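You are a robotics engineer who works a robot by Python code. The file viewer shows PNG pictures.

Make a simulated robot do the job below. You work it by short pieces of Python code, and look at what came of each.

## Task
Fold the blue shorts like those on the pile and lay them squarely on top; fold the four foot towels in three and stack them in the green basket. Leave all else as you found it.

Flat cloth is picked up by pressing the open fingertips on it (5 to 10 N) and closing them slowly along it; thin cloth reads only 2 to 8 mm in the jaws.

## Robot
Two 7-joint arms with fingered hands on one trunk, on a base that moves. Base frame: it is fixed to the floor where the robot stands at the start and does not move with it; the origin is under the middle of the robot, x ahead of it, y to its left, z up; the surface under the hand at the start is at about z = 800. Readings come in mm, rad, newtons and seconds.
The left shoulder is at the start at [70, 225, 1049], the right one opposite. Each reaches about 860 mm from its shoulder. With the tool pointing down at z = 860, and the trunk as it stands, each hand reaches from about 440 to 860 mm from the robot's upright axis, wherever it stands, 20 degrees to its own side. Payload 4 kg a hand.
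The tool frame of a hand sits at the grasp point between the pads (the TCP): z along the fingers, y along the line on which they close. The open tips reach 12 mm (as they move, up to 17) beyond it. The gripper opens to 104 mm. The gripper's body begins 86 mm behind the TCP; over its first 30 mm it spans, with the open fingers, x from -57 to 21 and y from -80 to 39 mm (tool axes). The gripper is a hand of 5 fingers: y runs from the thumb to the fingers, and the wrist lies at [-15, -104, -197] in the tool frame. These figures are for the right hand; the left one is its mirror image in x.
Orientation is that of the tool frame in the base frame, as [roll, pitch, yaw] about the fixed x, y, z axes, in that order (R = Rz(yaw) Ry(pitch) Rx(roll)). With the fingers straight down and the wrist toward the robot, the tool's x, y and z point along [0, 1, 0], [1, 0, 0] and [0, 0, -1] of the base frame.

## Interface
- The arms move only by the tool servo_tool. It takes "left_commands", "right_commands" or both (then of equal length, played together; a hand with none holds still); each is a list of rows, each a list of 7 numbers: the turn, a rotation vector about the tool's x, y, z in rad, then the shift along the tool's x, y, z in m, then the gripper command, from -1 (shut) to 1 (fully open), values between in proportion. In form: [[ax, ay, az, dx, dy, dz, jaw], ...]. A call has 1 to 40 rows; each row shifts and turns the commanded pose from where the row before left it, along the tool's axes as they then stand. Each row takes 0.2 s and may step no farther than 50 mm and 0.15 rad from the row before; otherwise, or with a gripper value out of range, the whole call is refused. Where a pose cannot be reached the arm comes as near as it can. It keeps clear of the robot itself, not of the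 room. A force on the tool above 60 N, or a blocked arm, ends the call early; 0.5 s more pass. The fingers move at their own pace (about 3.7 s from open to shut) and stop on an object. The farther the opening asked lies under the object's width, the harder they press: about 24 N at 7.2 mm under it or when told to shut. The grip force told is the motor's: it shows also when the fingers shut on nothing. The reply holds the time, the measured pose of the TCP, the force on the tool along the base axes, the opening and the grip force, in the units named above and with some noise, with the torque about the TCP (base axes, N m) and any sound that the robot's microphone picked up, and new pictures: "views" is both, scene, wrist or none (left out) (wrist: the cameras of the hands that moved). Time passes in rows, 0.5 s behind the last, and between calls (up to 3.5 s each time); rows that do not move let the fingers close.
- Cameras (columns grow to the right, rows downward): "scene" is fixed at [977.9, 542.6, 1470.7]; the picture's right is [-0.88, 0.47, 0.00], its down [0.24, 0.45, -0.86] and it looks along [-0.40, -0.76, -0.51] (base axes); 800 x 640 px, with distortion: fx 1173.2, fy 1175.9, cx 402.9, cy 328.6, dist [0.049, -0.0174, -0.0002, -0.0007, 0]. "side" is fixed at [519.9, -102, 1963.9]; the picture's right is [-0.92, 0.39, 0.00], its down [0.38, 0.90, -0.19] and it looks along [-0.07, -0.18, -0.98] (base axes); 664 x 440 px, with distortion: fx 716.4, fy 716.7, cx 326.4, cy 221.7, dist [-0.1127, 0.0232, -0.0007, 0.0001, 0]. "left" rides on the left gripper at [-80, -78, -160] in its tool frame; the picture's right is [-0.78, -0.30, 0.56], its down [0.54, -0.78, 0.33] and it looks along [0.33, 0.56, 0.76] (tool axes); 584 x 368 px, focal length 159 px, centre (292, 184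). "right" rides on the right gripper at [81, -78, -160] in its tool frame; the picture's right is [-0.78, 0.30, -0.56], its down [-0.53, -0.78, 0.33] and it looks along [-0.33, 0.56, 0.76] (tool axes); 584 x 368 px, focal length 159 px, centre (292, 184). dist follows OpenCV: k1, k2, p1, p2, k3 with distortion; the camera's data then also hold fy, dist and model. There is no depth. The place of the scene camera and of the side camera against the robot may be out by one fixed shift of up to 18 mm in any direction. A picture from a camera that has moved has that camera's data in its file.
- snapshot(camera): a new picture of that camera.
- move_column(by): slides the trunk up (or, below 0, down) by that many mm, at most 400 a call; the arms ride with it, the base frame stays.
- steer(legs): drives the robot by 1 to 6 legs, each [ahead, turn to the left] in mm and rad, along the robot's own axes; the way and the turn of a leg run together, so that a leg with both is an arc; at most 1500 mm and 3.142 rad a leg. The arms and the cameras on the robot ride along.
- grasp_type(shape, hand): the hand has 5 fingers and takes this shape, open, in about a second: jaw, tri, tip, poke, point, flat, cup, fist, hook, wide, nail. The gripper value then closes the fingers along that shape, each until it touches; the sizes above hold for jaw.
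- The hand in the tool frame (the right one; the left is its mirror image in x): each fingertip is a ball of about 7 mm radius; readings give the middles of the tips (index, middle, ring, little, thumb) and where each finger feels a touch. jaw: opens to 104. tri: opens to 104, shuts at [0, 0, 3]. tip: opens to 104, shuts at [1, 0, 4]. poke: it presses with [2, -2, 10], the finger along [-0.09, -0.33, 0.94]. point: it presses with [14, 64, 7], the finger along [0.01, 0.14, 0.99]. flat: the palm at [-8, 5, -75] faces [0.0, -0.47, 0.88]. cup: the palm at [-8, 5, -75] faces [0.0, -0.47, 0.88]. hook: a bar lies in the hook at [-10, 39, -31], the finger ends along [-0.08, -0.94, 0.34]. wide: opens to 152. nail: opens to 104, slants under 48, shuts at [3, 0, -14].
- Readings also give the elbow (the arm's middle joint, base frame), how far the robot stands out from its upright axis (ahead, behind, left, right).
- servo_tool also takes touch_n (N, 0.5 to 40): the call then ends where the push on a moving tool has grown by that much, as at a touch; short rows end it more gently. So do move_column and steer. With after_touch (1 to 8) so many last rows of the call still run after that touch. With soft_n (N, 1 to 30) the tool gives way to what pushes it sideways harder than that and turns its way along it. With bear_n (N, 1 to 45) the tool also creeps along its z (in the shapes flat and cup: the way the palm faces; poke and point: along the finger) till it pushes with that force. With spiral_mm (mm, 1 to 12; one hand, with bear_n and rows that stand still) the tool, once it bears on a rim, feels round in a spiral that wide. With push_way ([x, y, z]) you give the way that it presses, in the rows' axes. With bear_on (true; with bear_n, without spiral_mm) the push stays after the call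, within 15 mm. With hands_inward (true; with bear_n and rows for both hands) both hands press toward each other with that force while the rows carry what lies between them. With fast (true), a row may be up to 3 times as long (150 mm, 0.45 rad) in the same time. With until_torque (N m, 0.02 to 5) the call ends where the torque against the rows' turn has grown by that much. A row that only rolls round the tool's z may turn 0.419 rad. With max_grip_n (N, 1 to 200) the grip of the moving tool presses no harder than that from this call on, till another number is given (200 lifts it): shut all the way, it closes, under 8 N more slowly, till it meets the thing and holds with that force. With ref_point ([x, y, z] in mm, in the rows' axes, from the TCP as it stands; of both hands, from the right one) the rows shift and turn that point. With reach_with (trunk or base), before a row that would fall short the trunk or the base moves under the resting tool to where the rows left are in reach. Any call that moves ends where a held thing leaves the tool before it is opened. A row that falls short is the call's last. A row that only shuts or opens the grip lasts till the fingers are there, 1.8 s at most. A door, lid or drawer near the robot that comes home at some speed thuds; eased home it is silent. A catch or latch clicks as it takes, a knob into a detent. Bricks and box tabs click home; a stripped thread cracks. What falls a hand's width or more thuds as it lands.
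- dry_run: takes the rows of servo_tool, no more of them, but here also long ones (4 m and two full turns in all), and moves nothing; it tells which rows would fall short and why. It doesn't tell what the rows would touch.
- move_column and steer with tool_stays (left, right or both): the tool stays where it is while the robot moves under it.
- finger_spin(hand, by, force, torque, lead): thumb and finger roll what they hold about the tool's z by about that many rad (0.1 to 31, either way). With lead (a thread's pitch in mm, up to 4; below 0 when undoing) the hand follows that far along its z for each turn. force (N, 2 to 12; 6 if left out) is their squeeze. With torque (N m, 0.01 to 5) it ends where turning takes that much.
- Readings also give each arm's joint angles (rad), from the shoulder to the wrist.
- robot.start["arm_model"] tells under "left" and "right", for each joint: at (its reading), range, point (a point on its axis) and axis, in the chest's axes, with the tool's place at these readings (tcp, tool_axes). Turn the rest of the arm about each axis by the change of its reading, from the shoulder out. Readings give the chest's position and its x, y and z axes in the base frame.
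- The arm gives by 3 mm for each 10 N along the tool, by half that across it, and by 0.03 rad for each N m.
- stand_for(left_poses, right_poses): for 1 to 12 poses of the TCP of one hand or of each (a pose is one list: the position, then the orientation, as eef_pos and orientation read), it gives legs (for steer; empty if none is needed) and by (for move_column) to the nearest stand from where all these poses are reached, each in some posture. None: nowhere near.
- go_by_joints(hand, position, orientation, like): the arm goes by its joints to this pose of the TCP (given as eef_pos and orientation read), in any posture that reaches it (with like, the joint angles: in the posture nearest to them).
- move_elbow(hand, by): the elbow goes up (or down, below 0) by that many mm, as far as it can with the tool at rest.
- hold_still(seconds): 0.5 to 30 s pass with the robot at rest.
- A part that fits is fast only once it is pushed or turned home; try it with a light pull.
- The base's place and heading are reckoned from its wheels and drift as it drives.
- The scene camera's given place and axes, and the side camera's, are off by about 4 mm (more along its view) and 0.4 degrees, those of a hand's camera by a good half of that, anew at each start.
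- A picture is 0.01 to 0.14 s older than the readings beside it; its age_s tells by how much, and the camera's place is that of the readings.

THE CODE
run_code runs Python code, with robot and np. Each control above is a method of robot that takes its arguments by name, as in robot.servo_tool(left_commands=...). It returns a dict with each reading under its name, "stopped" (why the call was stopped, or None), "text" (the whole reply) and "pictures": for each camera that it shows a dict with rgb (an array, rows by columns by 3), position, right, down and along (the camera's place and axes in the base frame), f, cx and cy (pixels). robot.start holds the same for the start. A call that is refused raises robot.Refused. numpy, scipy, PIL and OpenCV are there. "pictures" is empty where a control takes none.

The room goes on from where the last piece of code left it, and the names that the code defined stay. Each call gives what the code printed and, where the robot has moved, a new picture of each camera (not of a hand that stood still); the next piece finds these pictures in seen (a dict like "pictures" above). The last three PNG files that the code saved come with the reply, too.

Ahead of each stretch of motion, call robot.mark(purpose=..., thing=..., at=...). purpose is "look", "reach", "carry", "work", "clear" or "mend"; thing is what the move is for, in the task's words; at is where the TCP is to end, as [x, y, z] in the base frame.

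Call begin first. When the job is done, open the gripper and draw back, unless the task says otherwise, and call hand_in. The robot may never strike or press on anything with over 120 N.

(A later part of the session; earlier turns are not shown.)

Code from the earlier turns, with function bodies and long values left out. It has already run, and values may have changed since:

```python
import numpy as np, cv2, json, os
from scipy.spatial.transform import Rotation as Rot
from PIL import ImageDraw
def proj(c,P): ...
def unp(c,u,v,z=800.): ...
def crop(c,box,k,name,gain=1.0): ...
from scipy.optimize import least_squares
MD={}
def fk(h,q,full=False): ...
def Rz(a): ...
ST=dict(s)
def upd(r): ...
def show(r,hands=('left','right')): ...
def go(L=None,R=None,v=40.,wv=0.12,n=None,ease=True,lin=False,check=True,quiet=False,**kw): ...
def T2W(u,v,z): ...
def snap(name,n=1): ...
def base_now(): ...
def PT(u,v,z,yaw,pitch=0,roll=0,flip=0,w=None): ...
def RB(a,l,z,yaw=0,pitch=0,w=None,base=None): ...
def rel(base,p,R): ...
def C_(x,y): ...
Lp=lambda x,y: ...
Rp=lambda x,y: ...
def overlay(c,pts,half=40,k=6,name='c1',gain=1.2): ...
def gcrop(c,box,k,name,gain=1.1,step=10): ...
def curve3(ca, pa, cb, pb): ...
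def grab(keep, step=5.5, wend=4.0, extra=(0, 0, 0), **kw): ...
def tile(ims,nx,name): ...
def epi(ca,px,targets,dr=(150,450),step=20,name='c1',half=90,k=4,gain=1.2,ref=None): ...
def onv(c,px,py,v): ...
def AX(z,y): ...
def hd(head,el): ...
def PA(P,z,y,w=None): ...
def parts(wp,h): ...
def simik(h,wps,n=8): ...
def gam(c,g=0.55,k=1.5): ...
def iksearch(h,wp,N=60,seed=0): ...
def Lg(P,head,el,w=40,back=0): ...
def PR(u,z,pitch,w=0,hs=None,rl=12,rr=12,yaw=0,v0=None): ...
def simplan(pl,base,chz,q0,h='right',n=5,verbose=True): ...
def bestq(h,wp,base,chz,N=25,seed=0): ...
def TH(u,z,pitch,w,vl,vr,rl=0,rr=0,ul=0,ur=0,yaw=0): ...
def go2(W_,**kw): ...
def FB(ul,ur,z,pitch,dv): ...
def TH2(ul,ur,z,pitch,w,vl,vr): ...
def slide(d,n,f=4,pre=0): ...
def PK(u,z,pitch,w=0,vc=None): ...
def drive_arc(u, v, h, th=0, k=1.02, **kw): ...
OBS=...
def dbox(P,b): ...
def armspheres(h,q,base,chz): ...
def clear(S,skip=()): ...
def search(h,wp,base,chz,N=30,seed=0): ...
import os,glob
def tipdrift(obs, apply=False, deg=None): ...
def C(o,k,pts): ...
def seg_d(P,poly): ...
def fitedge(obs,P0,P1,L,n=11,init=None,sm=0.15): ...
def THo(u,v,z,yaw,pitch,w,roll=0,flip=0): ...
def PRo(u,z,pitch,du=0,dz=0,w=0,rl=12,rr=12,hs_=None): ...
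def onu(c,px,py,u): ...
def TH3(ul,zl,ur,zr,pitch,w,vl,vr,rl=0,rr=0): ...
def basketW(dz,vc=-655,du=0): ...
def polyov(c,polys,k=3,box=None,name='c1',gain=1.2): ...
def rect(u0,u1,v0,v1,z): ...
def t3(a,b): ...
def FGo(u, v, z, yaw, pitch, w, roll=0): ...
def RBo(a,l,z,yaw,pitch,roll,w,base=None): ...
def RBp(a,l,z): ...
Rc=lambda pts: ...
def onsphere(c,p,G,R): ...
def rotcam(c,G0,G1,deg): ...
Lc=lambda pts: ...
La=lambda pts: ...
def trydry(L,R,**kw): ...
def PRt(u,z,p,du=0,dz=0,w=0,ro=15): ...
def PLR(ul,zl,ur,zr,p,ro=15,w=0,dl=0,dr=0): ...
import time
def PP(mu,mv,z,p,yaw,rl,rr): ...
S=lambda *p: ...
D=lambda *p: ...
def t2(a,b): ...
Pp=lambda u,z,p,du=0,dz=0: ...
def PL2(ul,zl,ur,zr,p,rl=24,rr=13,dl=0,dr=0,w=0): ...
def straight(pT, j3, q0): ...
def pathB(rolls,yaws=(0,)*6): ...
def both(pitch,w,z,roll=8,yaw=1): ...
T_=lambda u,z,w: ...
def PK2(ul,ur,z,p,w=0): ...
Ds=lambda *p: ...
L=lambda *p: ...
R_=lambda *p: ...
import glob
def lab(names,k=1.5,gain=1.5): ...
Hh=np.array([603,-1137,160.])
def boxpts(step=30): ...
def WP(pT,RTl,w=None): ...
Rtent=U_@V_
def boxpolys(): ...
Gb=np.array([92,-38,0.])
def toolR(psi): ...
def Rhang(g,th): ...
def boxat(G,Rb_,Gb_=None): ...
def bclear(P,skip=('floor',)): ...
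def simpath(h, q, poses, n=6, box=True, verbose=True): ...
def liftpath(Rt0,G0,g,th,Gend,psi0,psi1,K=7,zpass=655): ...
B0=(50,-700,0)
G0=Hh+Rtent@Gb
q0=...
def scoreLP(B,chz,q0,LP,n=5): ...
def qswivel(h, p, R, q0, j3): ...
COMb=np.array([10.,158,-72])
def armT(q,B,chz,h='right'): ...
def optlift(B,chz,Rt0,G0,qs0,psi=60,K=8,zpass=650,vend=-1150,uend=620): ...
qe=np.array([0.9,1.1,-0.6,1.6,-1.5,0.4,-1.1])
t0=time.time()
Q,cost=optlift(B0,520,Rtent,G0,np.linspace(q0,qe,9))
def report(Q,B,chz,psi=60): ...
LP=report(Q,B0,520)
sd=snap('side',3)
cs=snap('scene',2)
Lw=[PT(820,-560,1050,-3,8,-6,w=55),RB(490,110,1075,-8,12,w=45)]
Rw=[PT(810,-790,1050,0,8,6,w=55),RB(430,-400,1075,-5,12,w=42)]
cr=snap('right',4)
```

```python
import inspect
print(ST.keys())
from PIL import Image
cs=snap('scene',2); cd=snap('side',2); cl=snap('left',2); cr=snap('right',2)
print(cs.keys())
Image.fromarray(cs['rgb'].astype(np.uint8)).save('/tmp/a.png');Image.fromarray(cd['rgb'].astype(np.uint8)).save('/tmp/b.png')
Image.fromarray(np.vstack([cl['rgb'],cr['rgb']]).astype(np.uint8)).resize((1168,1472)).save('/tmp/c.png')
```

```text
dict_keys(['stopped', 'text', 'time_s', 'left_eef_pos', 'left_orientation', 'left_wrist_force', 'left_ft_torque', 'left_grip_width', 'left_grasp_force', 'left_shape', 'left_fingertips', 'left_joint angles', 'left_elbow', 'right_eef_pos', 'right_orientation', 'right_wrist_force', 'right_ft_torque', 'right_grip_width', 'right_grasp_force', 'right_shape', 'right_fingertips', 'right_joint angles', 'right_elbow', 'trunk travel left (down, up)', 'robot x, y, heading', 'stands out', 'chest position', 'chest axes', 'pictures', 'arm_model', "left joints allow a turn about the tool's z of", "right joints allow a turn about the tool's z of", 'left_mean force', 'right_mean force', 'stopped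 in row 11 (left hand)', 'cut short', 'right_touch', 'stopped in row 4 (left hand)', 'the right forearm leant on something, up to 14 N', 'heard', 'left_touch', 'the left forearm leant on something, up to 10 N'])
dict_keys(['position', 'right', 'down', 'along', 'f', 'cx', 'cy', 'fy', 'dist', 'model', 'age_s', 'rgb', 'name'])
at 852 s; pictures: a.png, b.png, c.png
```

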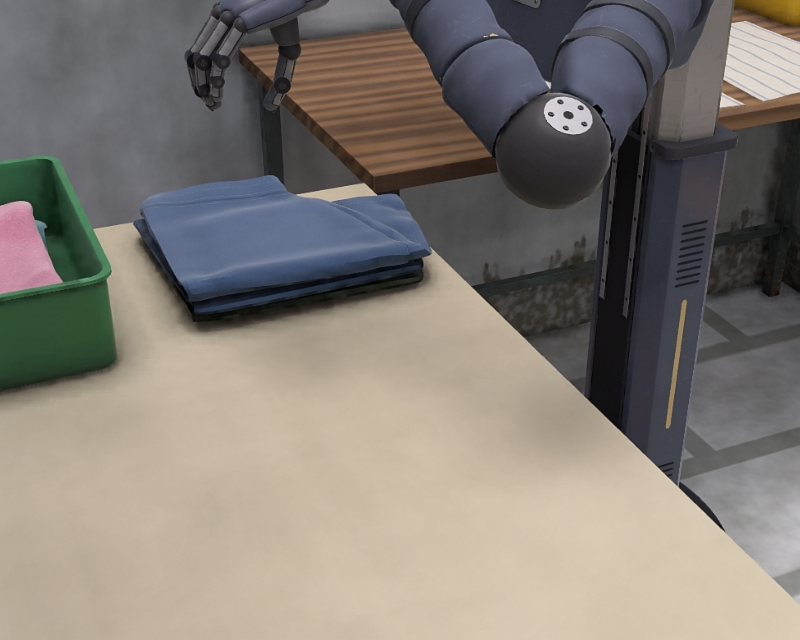

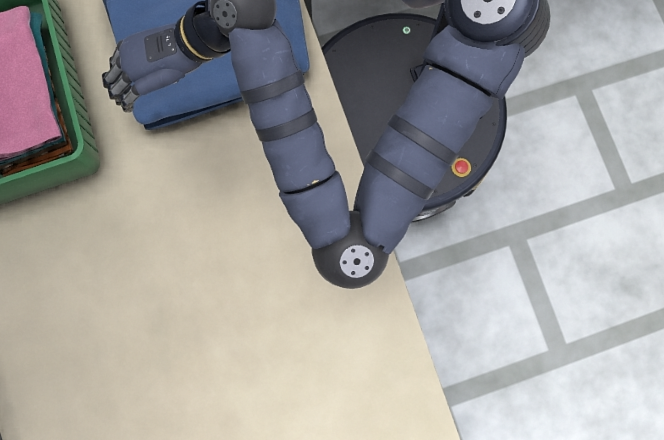

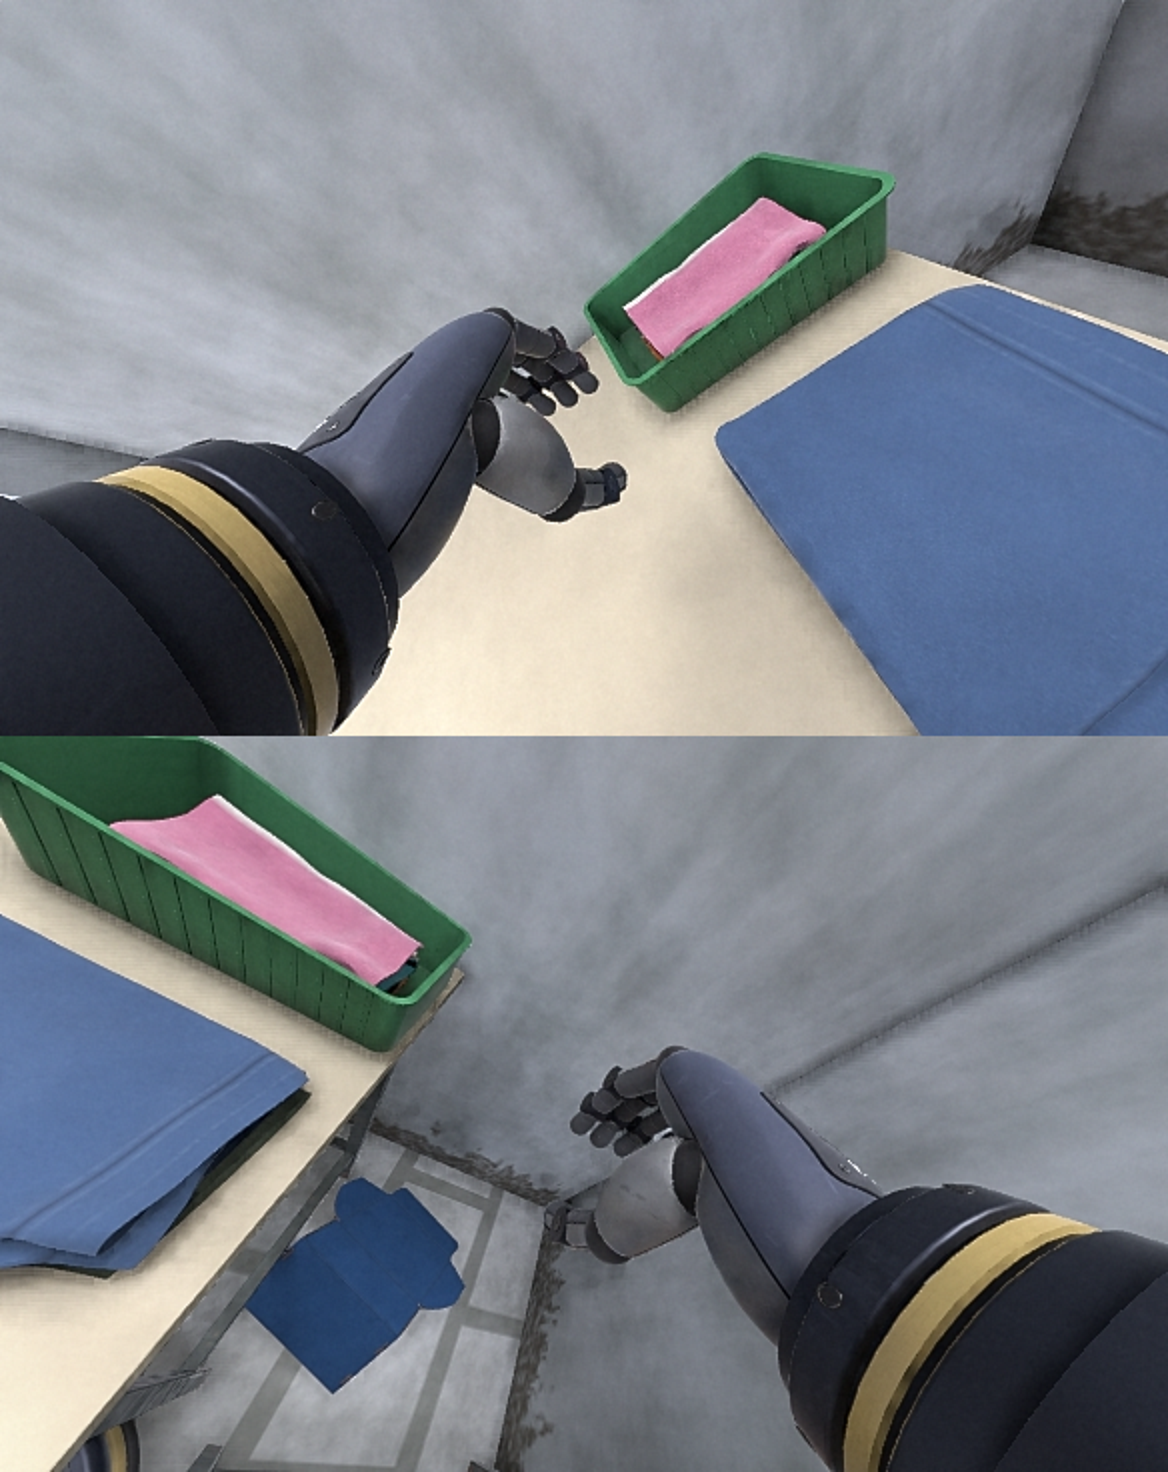

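View /tmp/start_scene.png

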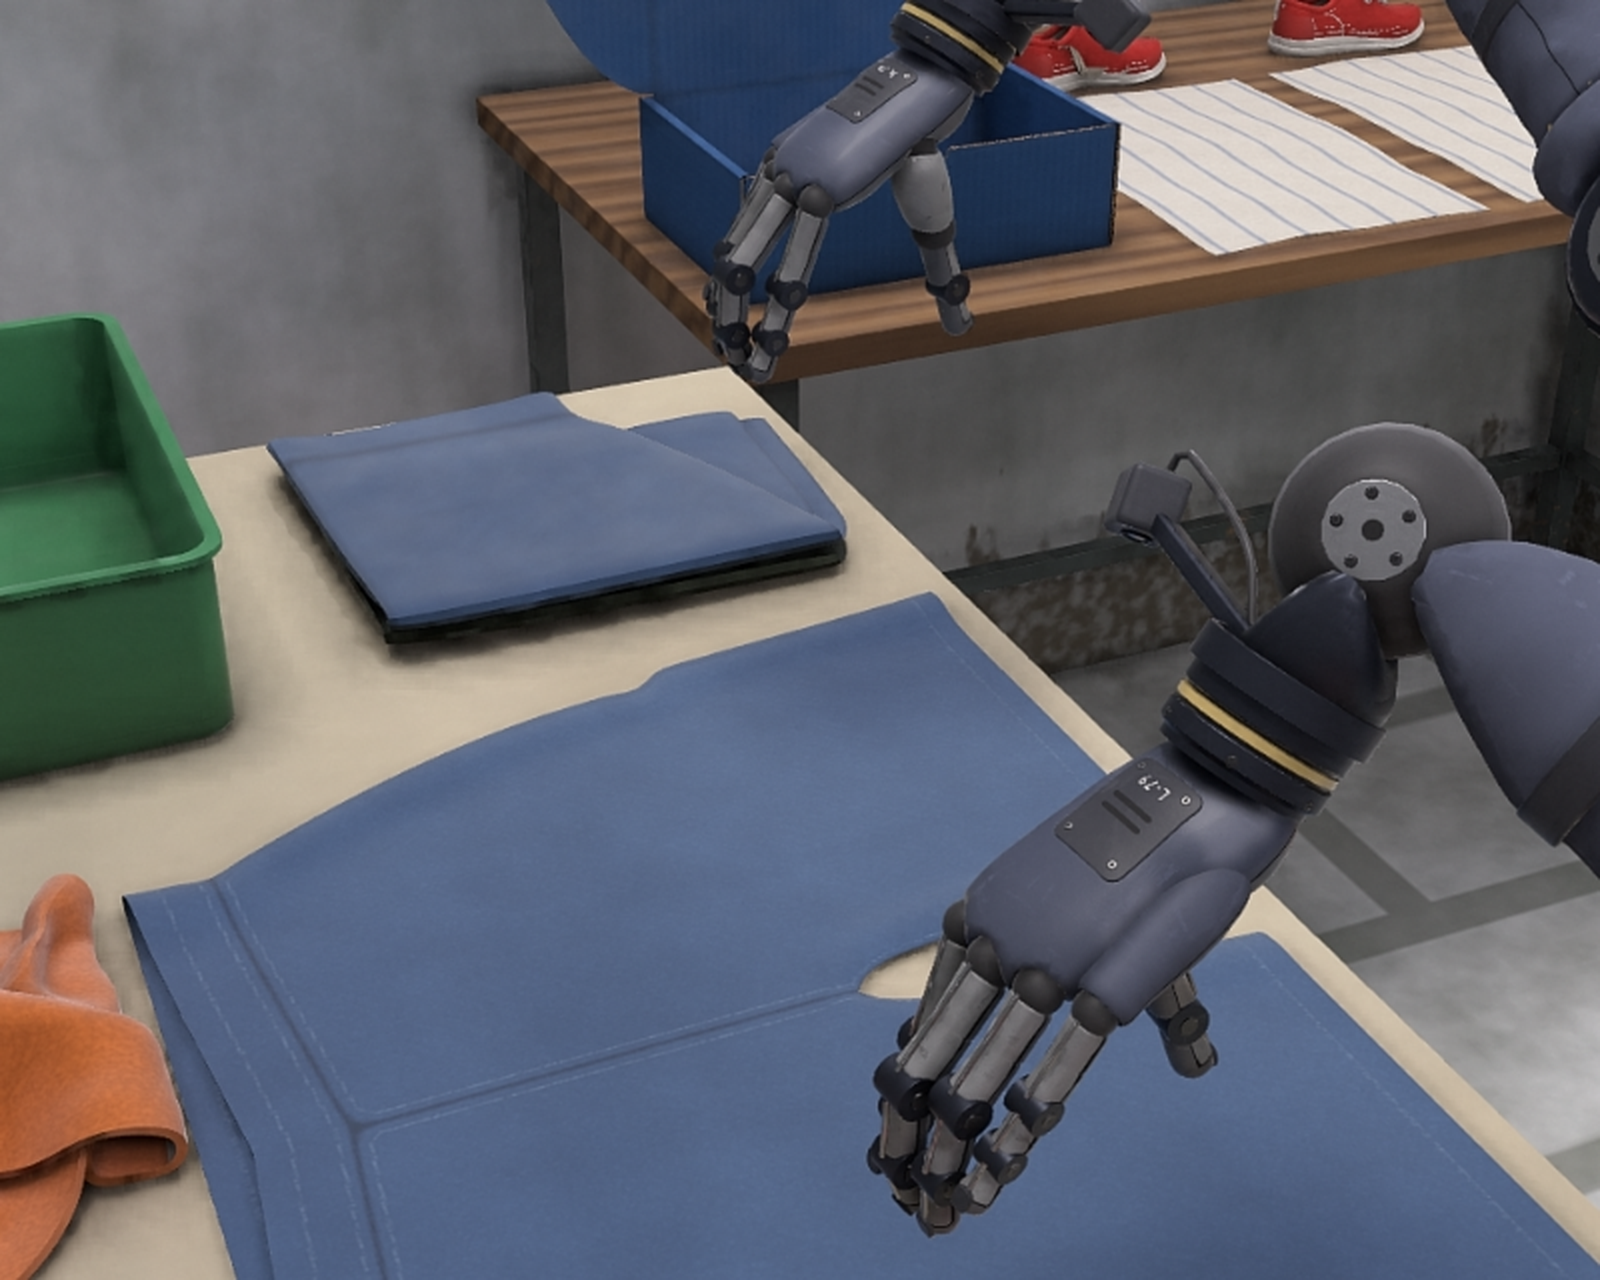

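```python
qL=np.array(ST['left_joint angles']); qR=np.array(ST['right_joint angles'])
def legspath(b,legs,step=25):
    out=[tuple(b)]; x,y,t=b[0],b[1],np.radians(b[2])
    for d,a in legs:
        n=int(max(abs(d)/step,abs(a)/0.04))+1
        for i in range(n):
            x+=d/n*np.cos(t+a/n/2); y+=d/n*np.sin(t+a/n/2); t+=a/n; out.append((x,y,np.degrees(t)))
    return out
def bodysph(B,chz):
    Rb=Rz(np.radians(B[2])); S=[]
    for z in (100,200):
        for a in np.linspace(0,2*np.pi,24,endpoint=False): S.append((200*np.cos(a),200*np.sin(a),z,70))
    for z in np.arange(350,1400,50):
        for x in (-75,-145):
            for y in (-60,60): S.append((x,y,z,25))
    S=np.array(S,float); S[:,:3]=S[:,:3]@Rb.T+[B[0],B[1],0]; return S
def chk(path,chz,qL,qR):
    res={}
    for B in path:
        for nm,S in (('L',armspheres('left',qL,B,chz)),('R',armspheres('right',qR,B,chz)),('B',bodysph(B,chz))):
            for k,b in OBS.items():
                if k=='floor': continue
                d=float((dbox(S[:,:3],b)-S[:,3]).min())
                if d<res.get((nm,k),(1e9,))[0]: res[(nm,k)]=(round(d),tuple(np.round(B).astype(int).tolist()))
    return sorted([(v[0],k,v[1]) for k,v in res.items() if v[0]<130])
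for u0,R_ in ((-340,180),(-380,180),(-380,100),(-350,100),(-330,0.1)):
    v0=-170
    p=legspath((u0,v0,0),[(0,-np.pi/2),(700+v0-R_,0),(R_*np.pi/2,np.pi/2)])
    print(u0,R_,np.round(p[-1]),chk(p,520,qL,qR))
```

```text
-340 180 [-160. -700.    0.] [(32, ('L', 'sideFL'), (-266, -666, -36)), (63, ('B', 'sideTop'), (-160, -700, 0)), (73, ('L', 'mainFR'), (-222, -689, -20)), (105, ('R', 'sideFL2'), (-326, -589, -68)), (123, ('R', 'sideFL'), (-160, -700, 0))]
-380 180 [-200. -700.    0.] [(63, ('B', 'sideTop'), (-200, -700, 0)), (64, ('L', 'sideFL'), (-300, -670, -34)), (69, ('R', 'sideFL2'), (-363, -595, -65)), (90, ('R', 'wallB'), (-380, -520, -90)), (110, ('L', 'mainFR'), (-262, -689, -20))]
-380 100 [-280. -700.    0.] [(44, ('R', 'sideFL2'), (-374, -635, -70)), (63, ('B', 'sideTop'), (-280, -700, 0)), (89, ('L', 'sideFL'), (-332, -685, -32)), (90, ('R', 'wallB'), (-380, -600, -90))]
-350 100 [-250. -700.    0.] [(62, ('L', 'sideFL'), (-306, -683, -34)), (63, ('B', 'sideTop'), (-250, -700, 0)), (72, ('R', 'sideFL2'), (-344, -635, -70)), (120, ('R', 'wallB'), (-350, -600, -90))]
-330 0.1 [-330. -700.    0.] [(51, ('L', 'sideFL'), (-330, -700, -70)), (63, ('B', 'sideTop'), (-330, -700, 0)), (65, ('R', 'sideFL2'), (-330, -700, -76))]
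at 852 s; pictures: none, as the robot has not moved
```

```python
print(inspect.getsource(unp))
for px in ((742,12),(790,27),(742,104),(612,126),(540,35),(680,25),(770,295),(790,122)):
    print(px,np.round(unp(cs,px,800)),np.round(unp(cs,px,0)))
p=legspath(base_now(),[(-93,0),(-661,-np.pi/2)]); print(np.round(p[-1]),chk(p,1210,qL,qR))
for B in p[::6]: 
    print(np.round(B),[np.round(armT(q,B,1210,h)[0]).tolist() for h,q in (('left',qL),('right',qR))])
import os,glob; print(sorted(glob.glob('/tmp/*.png'),key=os.path.getmtime)[-40:])
```

```text
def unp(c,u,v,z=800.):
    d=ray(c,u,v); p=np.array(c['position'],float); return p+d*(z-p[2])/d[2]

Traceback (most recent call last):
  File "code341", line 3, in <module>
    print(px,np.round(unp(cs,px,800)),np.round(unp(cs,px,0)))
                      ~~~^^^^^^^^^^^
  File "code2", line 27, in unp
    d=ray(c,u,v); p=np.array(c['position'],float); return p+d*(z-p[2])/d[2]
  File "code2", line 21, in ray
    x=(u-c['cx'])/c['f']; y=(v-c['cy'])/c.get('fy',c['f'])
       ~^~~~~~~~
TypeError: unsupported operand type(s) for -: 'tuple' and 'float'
at 852 s; pictures: none, as the robot has not moved
```

```python
for px in ((742,12),(790,27),(742,104),(612,126),(540,35),(680,25),(770,295),(790,122)):
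    print(px,np.round(unp(cs,*px,800)),np.round(unp(cs,*px,0)))
p=legspath(base_now(),[(-93,0),(-661,-np.pi/2)]); print(np.round(p[-1]),chk(p,1210,qL,qR))
for B in p[::6]: 
    print(np.round(B),[np.round(armT(q,B,1210,h)[0]).tolist() for h,q in (('left',qL),('right',qR))])
import os,glob; print(sorted(glob.glob('/tmp/*.png'),key=os.path.getmtime)[-40:])
```

```text
(742, 12) [ -667. -1341.   800.] [-2586. -3691.     0.]
(790, 27) [ -685. -1214.   800.] [-2627. -3412.     0.]
(742, 104) [-325. -888.  800.] [-1833. -2693.     0.]
(612, 126) [ -76. -887.  800.] [-1282. -2690.     0.]
(540, 35) [ -211. -1366.   800.] [-1581. -3748.     0.]
(680, 25) [ -498. -1314.   800.] [-2213. -3633.     0.]
(770, 295) [  52. -337.  800.] [-1002. -1477.     0.]
(790, 122) [-343. -789.  800.] [-1871. -2474.     0.]
[-372. -174.  -90.] [(45, ('B', 'mainFR'), (144, -591, 0)), (47, ('B', 'mainRail'), (144, -591, 0)), (54, ('B', 'sideFL'), (144, -591, 0)), (56, ('B', 'sideRail'), (144, -591, 0)), (98, ('R', 'wallB'), (-372, -174, -90))]
[ 144. -591.    0.] [[633.0, -478.0, 1076.0], [578.0, -988.0, 1075.0]]
[  18. -591.   -4.] [[514.0, -516.0, 1076.0], [420.0, -1020.0, 1075.0]]
[ -79. -572.  -18.] [[421.0, -615.0, 1076.0], [211.0, -1083.0, 1075.0]]
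[-169. -531.  -31.] [[307.0, -690.0, 1076.0], [-6.0, -1096.0, 1075.0]]
[-247. -471.  -45.] [[178.0, -735.0, 1076.0], [-221.0, -1058.0, 1075.0]]
[-309. -393.  -58.] [[43.0, -750.0, 1076.0], [-420.0, -970.0, 1075.0]]
[-351. -304.  -72.] [[-92.0, -733.0, 1076.0], [-594.0, -839.0, 1075.0]]
[-371. -207.  -85.] [[-219.0, -685.0, 1076.0], [-732.0, -670.0, 1075.0]]
['/tmp/start_scene.png', '/tmp/start_right.png', '/tmp/start_left.png', '/tmp/start_side.png', '/tmp/o_scene.png', '/tmp/o_side.png', '/tmp/o_left.png', '/tmp/o_right.png', '/tmp/scene.png', '/tmp/side.png', '/tmp/o1.png', '/tmp/o2.png', '/tmp/l1.png', '/tmp/r1.png', '/tmp/now_left.png', '/tmp/now_right.png', '/tmp/now_hands.png', '/tmp/now_scene.png', '/tmp/now_side.png', '/tmp/c3.png', '/tmp/c2.png', '/tmp/c1.png', '/tmp/a.png', '/tmp/b.png', '/tmp/c.png']
at 852 s; pictures: none, as the robot has not moved
```

```python
def views4(n=2):
    global cs,cd,cl,cr
    cs=snap('scene',n); cd=snap('side',n); cl=snap('left',n); cr=snap('right',n)
robot.mark(purpose='mend',thing='shoe box',at=[float(x) for x in T2W(-770,-600,1075)])
r=upd(robot.steer(legs=[[-93.,0.],[-655.,-float(np.pi/2)]])); print(base_now()); show(r); print(ST['stands out'],ST['chest position'])
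```

```text
(np.float64(-368.3), np.float64(-190.4), np.float64(-88.73))
t=857.9 stopped=None
 left: T[-247.0, -677.5, 1075.3] F=[-1.1, 2.0, 3.4] w=45.2 g=0.0 elbowT=[54.0, -496.0, 1099.0]
 right: T[-759.4, -630.2, 1074.3] F=[-0.6, 1.1, -1.1] w=42.4 g=0.1 elbowT=[-915.0, -213.0, 1261.0]
  cut short: leg 2
[550.0, 270.0, 490.0, 620.0] [-462.4, -217.4, 1209.5]
at 858 s; pictures: scene, right, left, side
```

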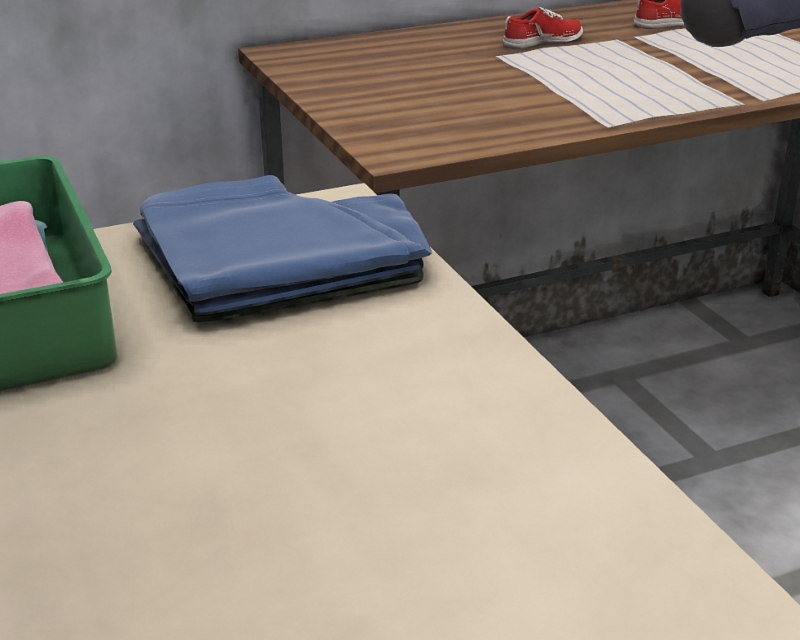

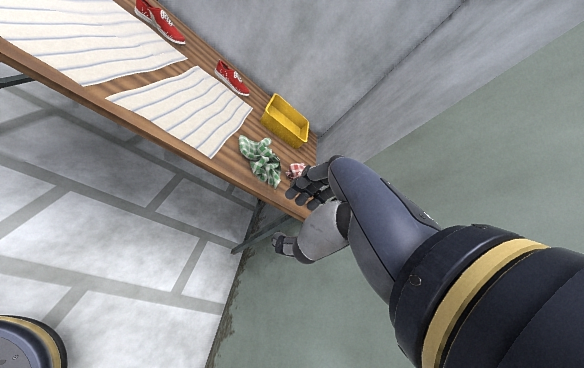

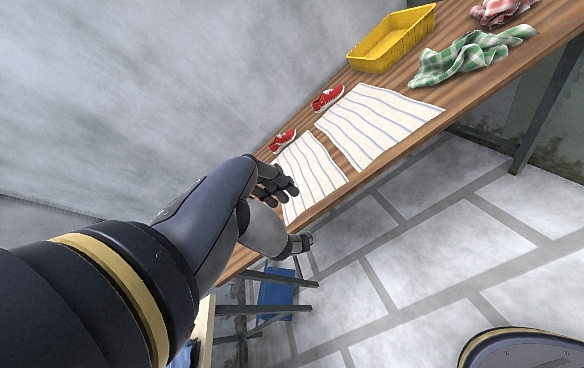

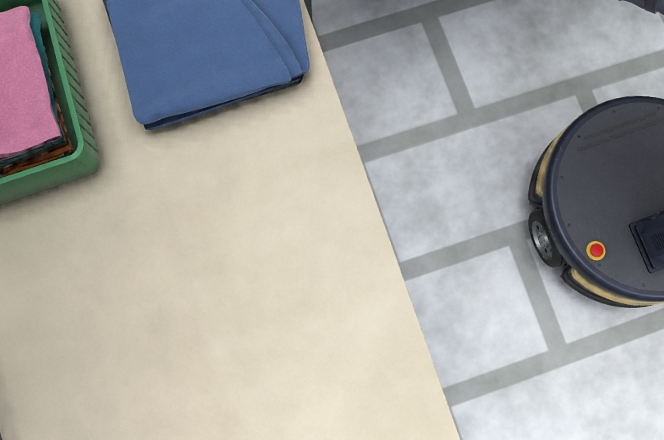

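```python
print(r['text'][:1500])
views4(3)
def boxedges(b):
    (u0,u1),(v0,v1),(z0,z1)=b
    P=[[(u0,v0,z),(u1,v0,z),(u1,v1,z),(u0,v1,z),(u0,v0,z)] for z in (z0,z1)]
    P+=[[(u,v,z0),(u,v,z1)] for u in (u0,u1) for v in (v0,v1)]
    return P
def polyov2(c,polys,k=2,box=None,name='c1',gain=1.2,col=(255,0,255)):
    box=np.array(box or (0,0,c['rgb'].shape[1],c['rgb'].shape[0])); im=crop(c,tuple(box),k,name,gain); d=ImageDraw.Draw(im)
    for P in polys:
        P=np.array(P,float); Q=np.vstack([np.linspace(P[i],P[i+1],30) for i in range(len(P)-1)])
        dd=Q-c['position']; ok=dd@c['along']>0.25*np.linalg.norm(dd,axis=1); uv=(proj(c,Q)-box[:2]+.5)*k
        for i in range(len(Q)-1):
            if ok[i] and ok[i+1]: d.line([tuple(uv[i]),tuple(uv[i+1])],fill=col,width=1)
    im.save(f'/tmp/{name}.png'); return im
ROOM=sum([boxedges(OBS[k]) for k in ('mainTop','mainFR','mainRR','mainRail','sideFL','sideRL','sideRail','sideRL2','sideFL2','sideRail2')],[])+boxedges(((-1060,350),(-1515,-848),(772,800)))+[[(-1080,1000,0),(-1080,-1520,0),(1062,-1520,0),(1062,600,0)]]
BOXW=[p@Rtent.T+Hh for p in boxpolys()]
polyov2(cl,ROOM+BOXW,3,name='c1'); polyov2(cr,ROOM+BOXW,3,name='c2')
```

```text
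time_s: 857.9
left_eef_pos: [-343.1, -705.0, 1075.3]
left_orientation: [2.934, -0.002, -0.122]
left_wrist_force: [-1.1, 2.0, 3.4]
left_ft_torque: [0.09, -0.18, 0.08]
left_grip_width: 45.2
left_grasp_force: 0.0
left_shape: jaw
left_fingertips: [[-6.3, 30.2, 3.1], [11.1, 30.2, 3.8], [27.5, 31.6, 1.4], [42.7, 33.1, -11.5], [0.3, -29.5, 3.7]]
left_joint angles: [1.105, 0.665, -0.915, 2.316, 0.672, -1.763, 1.07]
left_elbow: [-41.0, -525.0, 1099.0]
right_eef_pos: [-855.3, -655.6, 1074.3]
right_orientation: [2.929, 0.0, -0.068]
right_wrist_force: [-0.6, 1.1, -1.1]
right_ft_torque: [-0.31, -0.07, 0.12]
right_grip_width: 42.4
right_grasp_force: 0.1
right_shape: jaw
right_fingertips: [[5.6, 27.8, 4.1], [-11.5, 28.2, 3.6], [-28.3, 28.9, 0.8], [-42.6, 30.7, -12.1], [0.4, -30.7, 2.7]]
right_joint angles: [1.002, 1.857, -0.955, 2.356, 1.096, -0.862, 0.887]
right_elbow: [-1009.0, -238.0, 1261.0]
trunk travel left (down, up): [-705.0, 235.0]
robot x, y, heading: [-463.9, -219.0, -1.554]
stands out: [550.0, 270.0, 490.0, 620.0]
chest position: [-462.4, -217.4, 1209.5]
chest axes: [[0.0182, -0.9998, -0.0005], [0.9998, 0.0182, 0.0], [0.0001, -0.0005, 1.0]]
cut short: leg 2
at 858 s; pictures: c1.png, c2.png
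```

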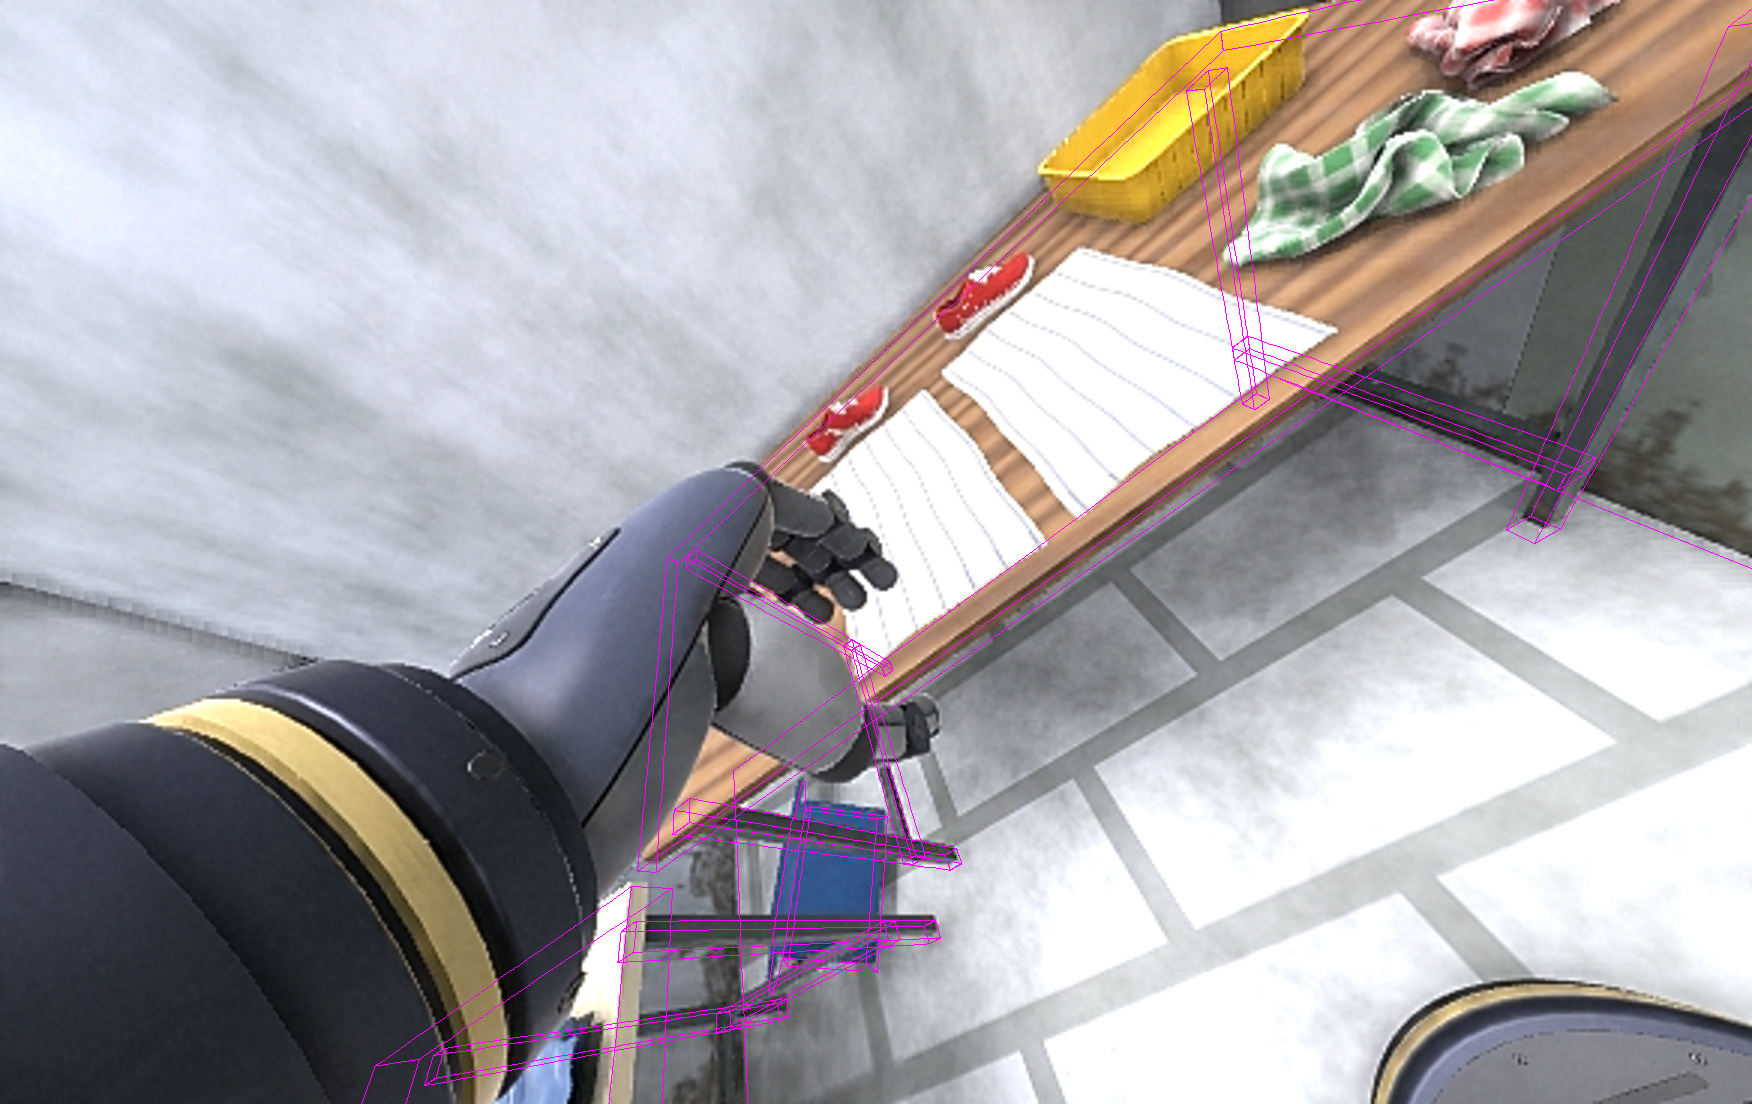

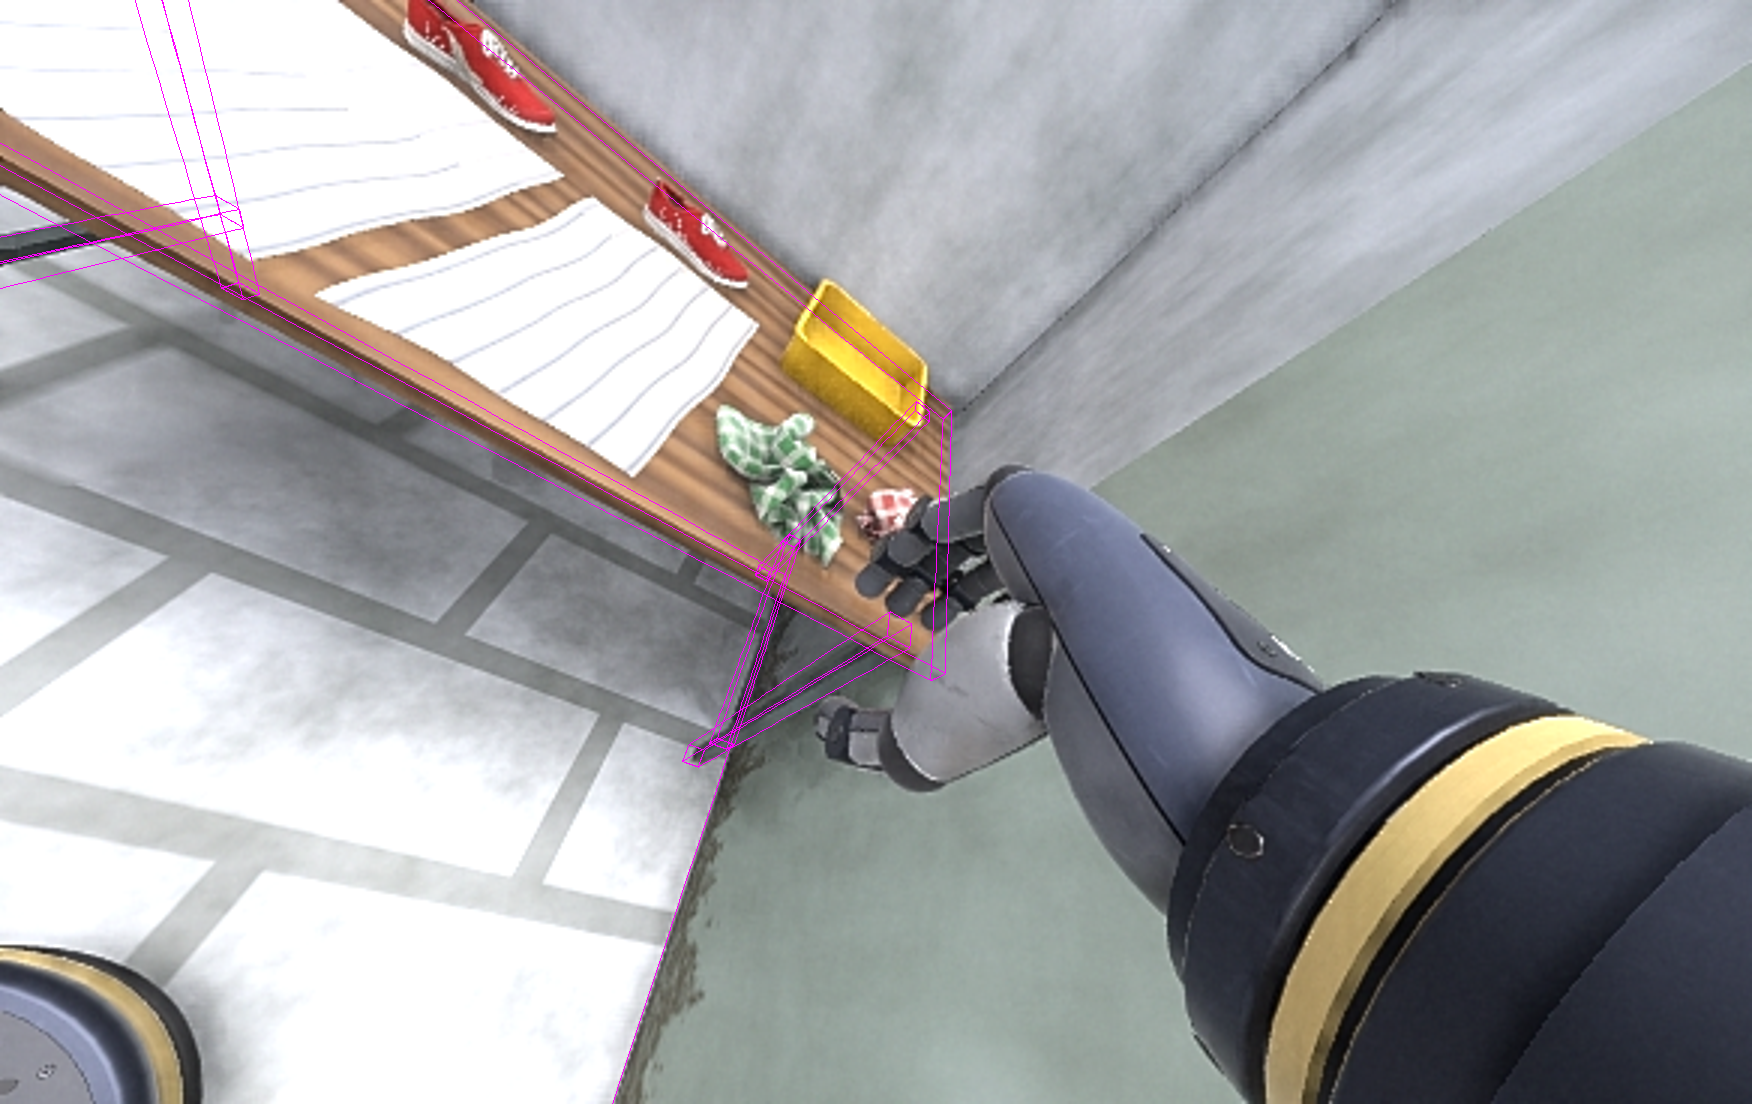

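```python
robot.mark(purpose='mend',thing='shoe box',at=[float(x) for x in T2W(-759,-630,385)])
r=upd(robot.move_column(by=-345)); show(r); print(ST['chest position'])
if not r['stopped']:
    r=upd(robot.move_column(by=-345)); show(r); print(ST['chest position'],ST['trunk travel left (down, up)'],base_now())
views4(3); polyov2(cl,ROOM+BOXW,3,name='c1'); polyov2(cr,ROOM+BOXW,3,name='c2')
```

```text
t=862.8 stopped=None
 left: T[-247.0, -677.1, 731.0] F=[-1.5, 2.8, 2.9] w=45.2 g=0.1 elbowT=[54.0, -497.0, 754.0]
 right: T[-760.0, -630.1, 730.5] F=[-0.6, 0.9, 0.4] w=42.4 g=0.0 elbowT=[-915.0, -213.0, 915.0]
[-462.7, -216.9, 864.3]
t=867.6 stopped=None
 left: T[-246.9, -677.2, 386.7] F=[-1.1, 2.3, 2.6] w=45.2 g=0.0 elbowT=[54.0, -497.0, 410.0]
 right: T[-759.7, -630.2, 385.2] F=[-0.5, 0.7, -0.9] w=42.4 g=0.0 elbowT=[-914.0, -213.0, 571.0]
[-462.6, -216.9, 518.6] [-15.0, 925.0] (np.float64(-368.5), np.float64(-189.9), np.float64(-88.73))
at 868 s; pictures: scene, right, left, side, c1.png, c2.png
```

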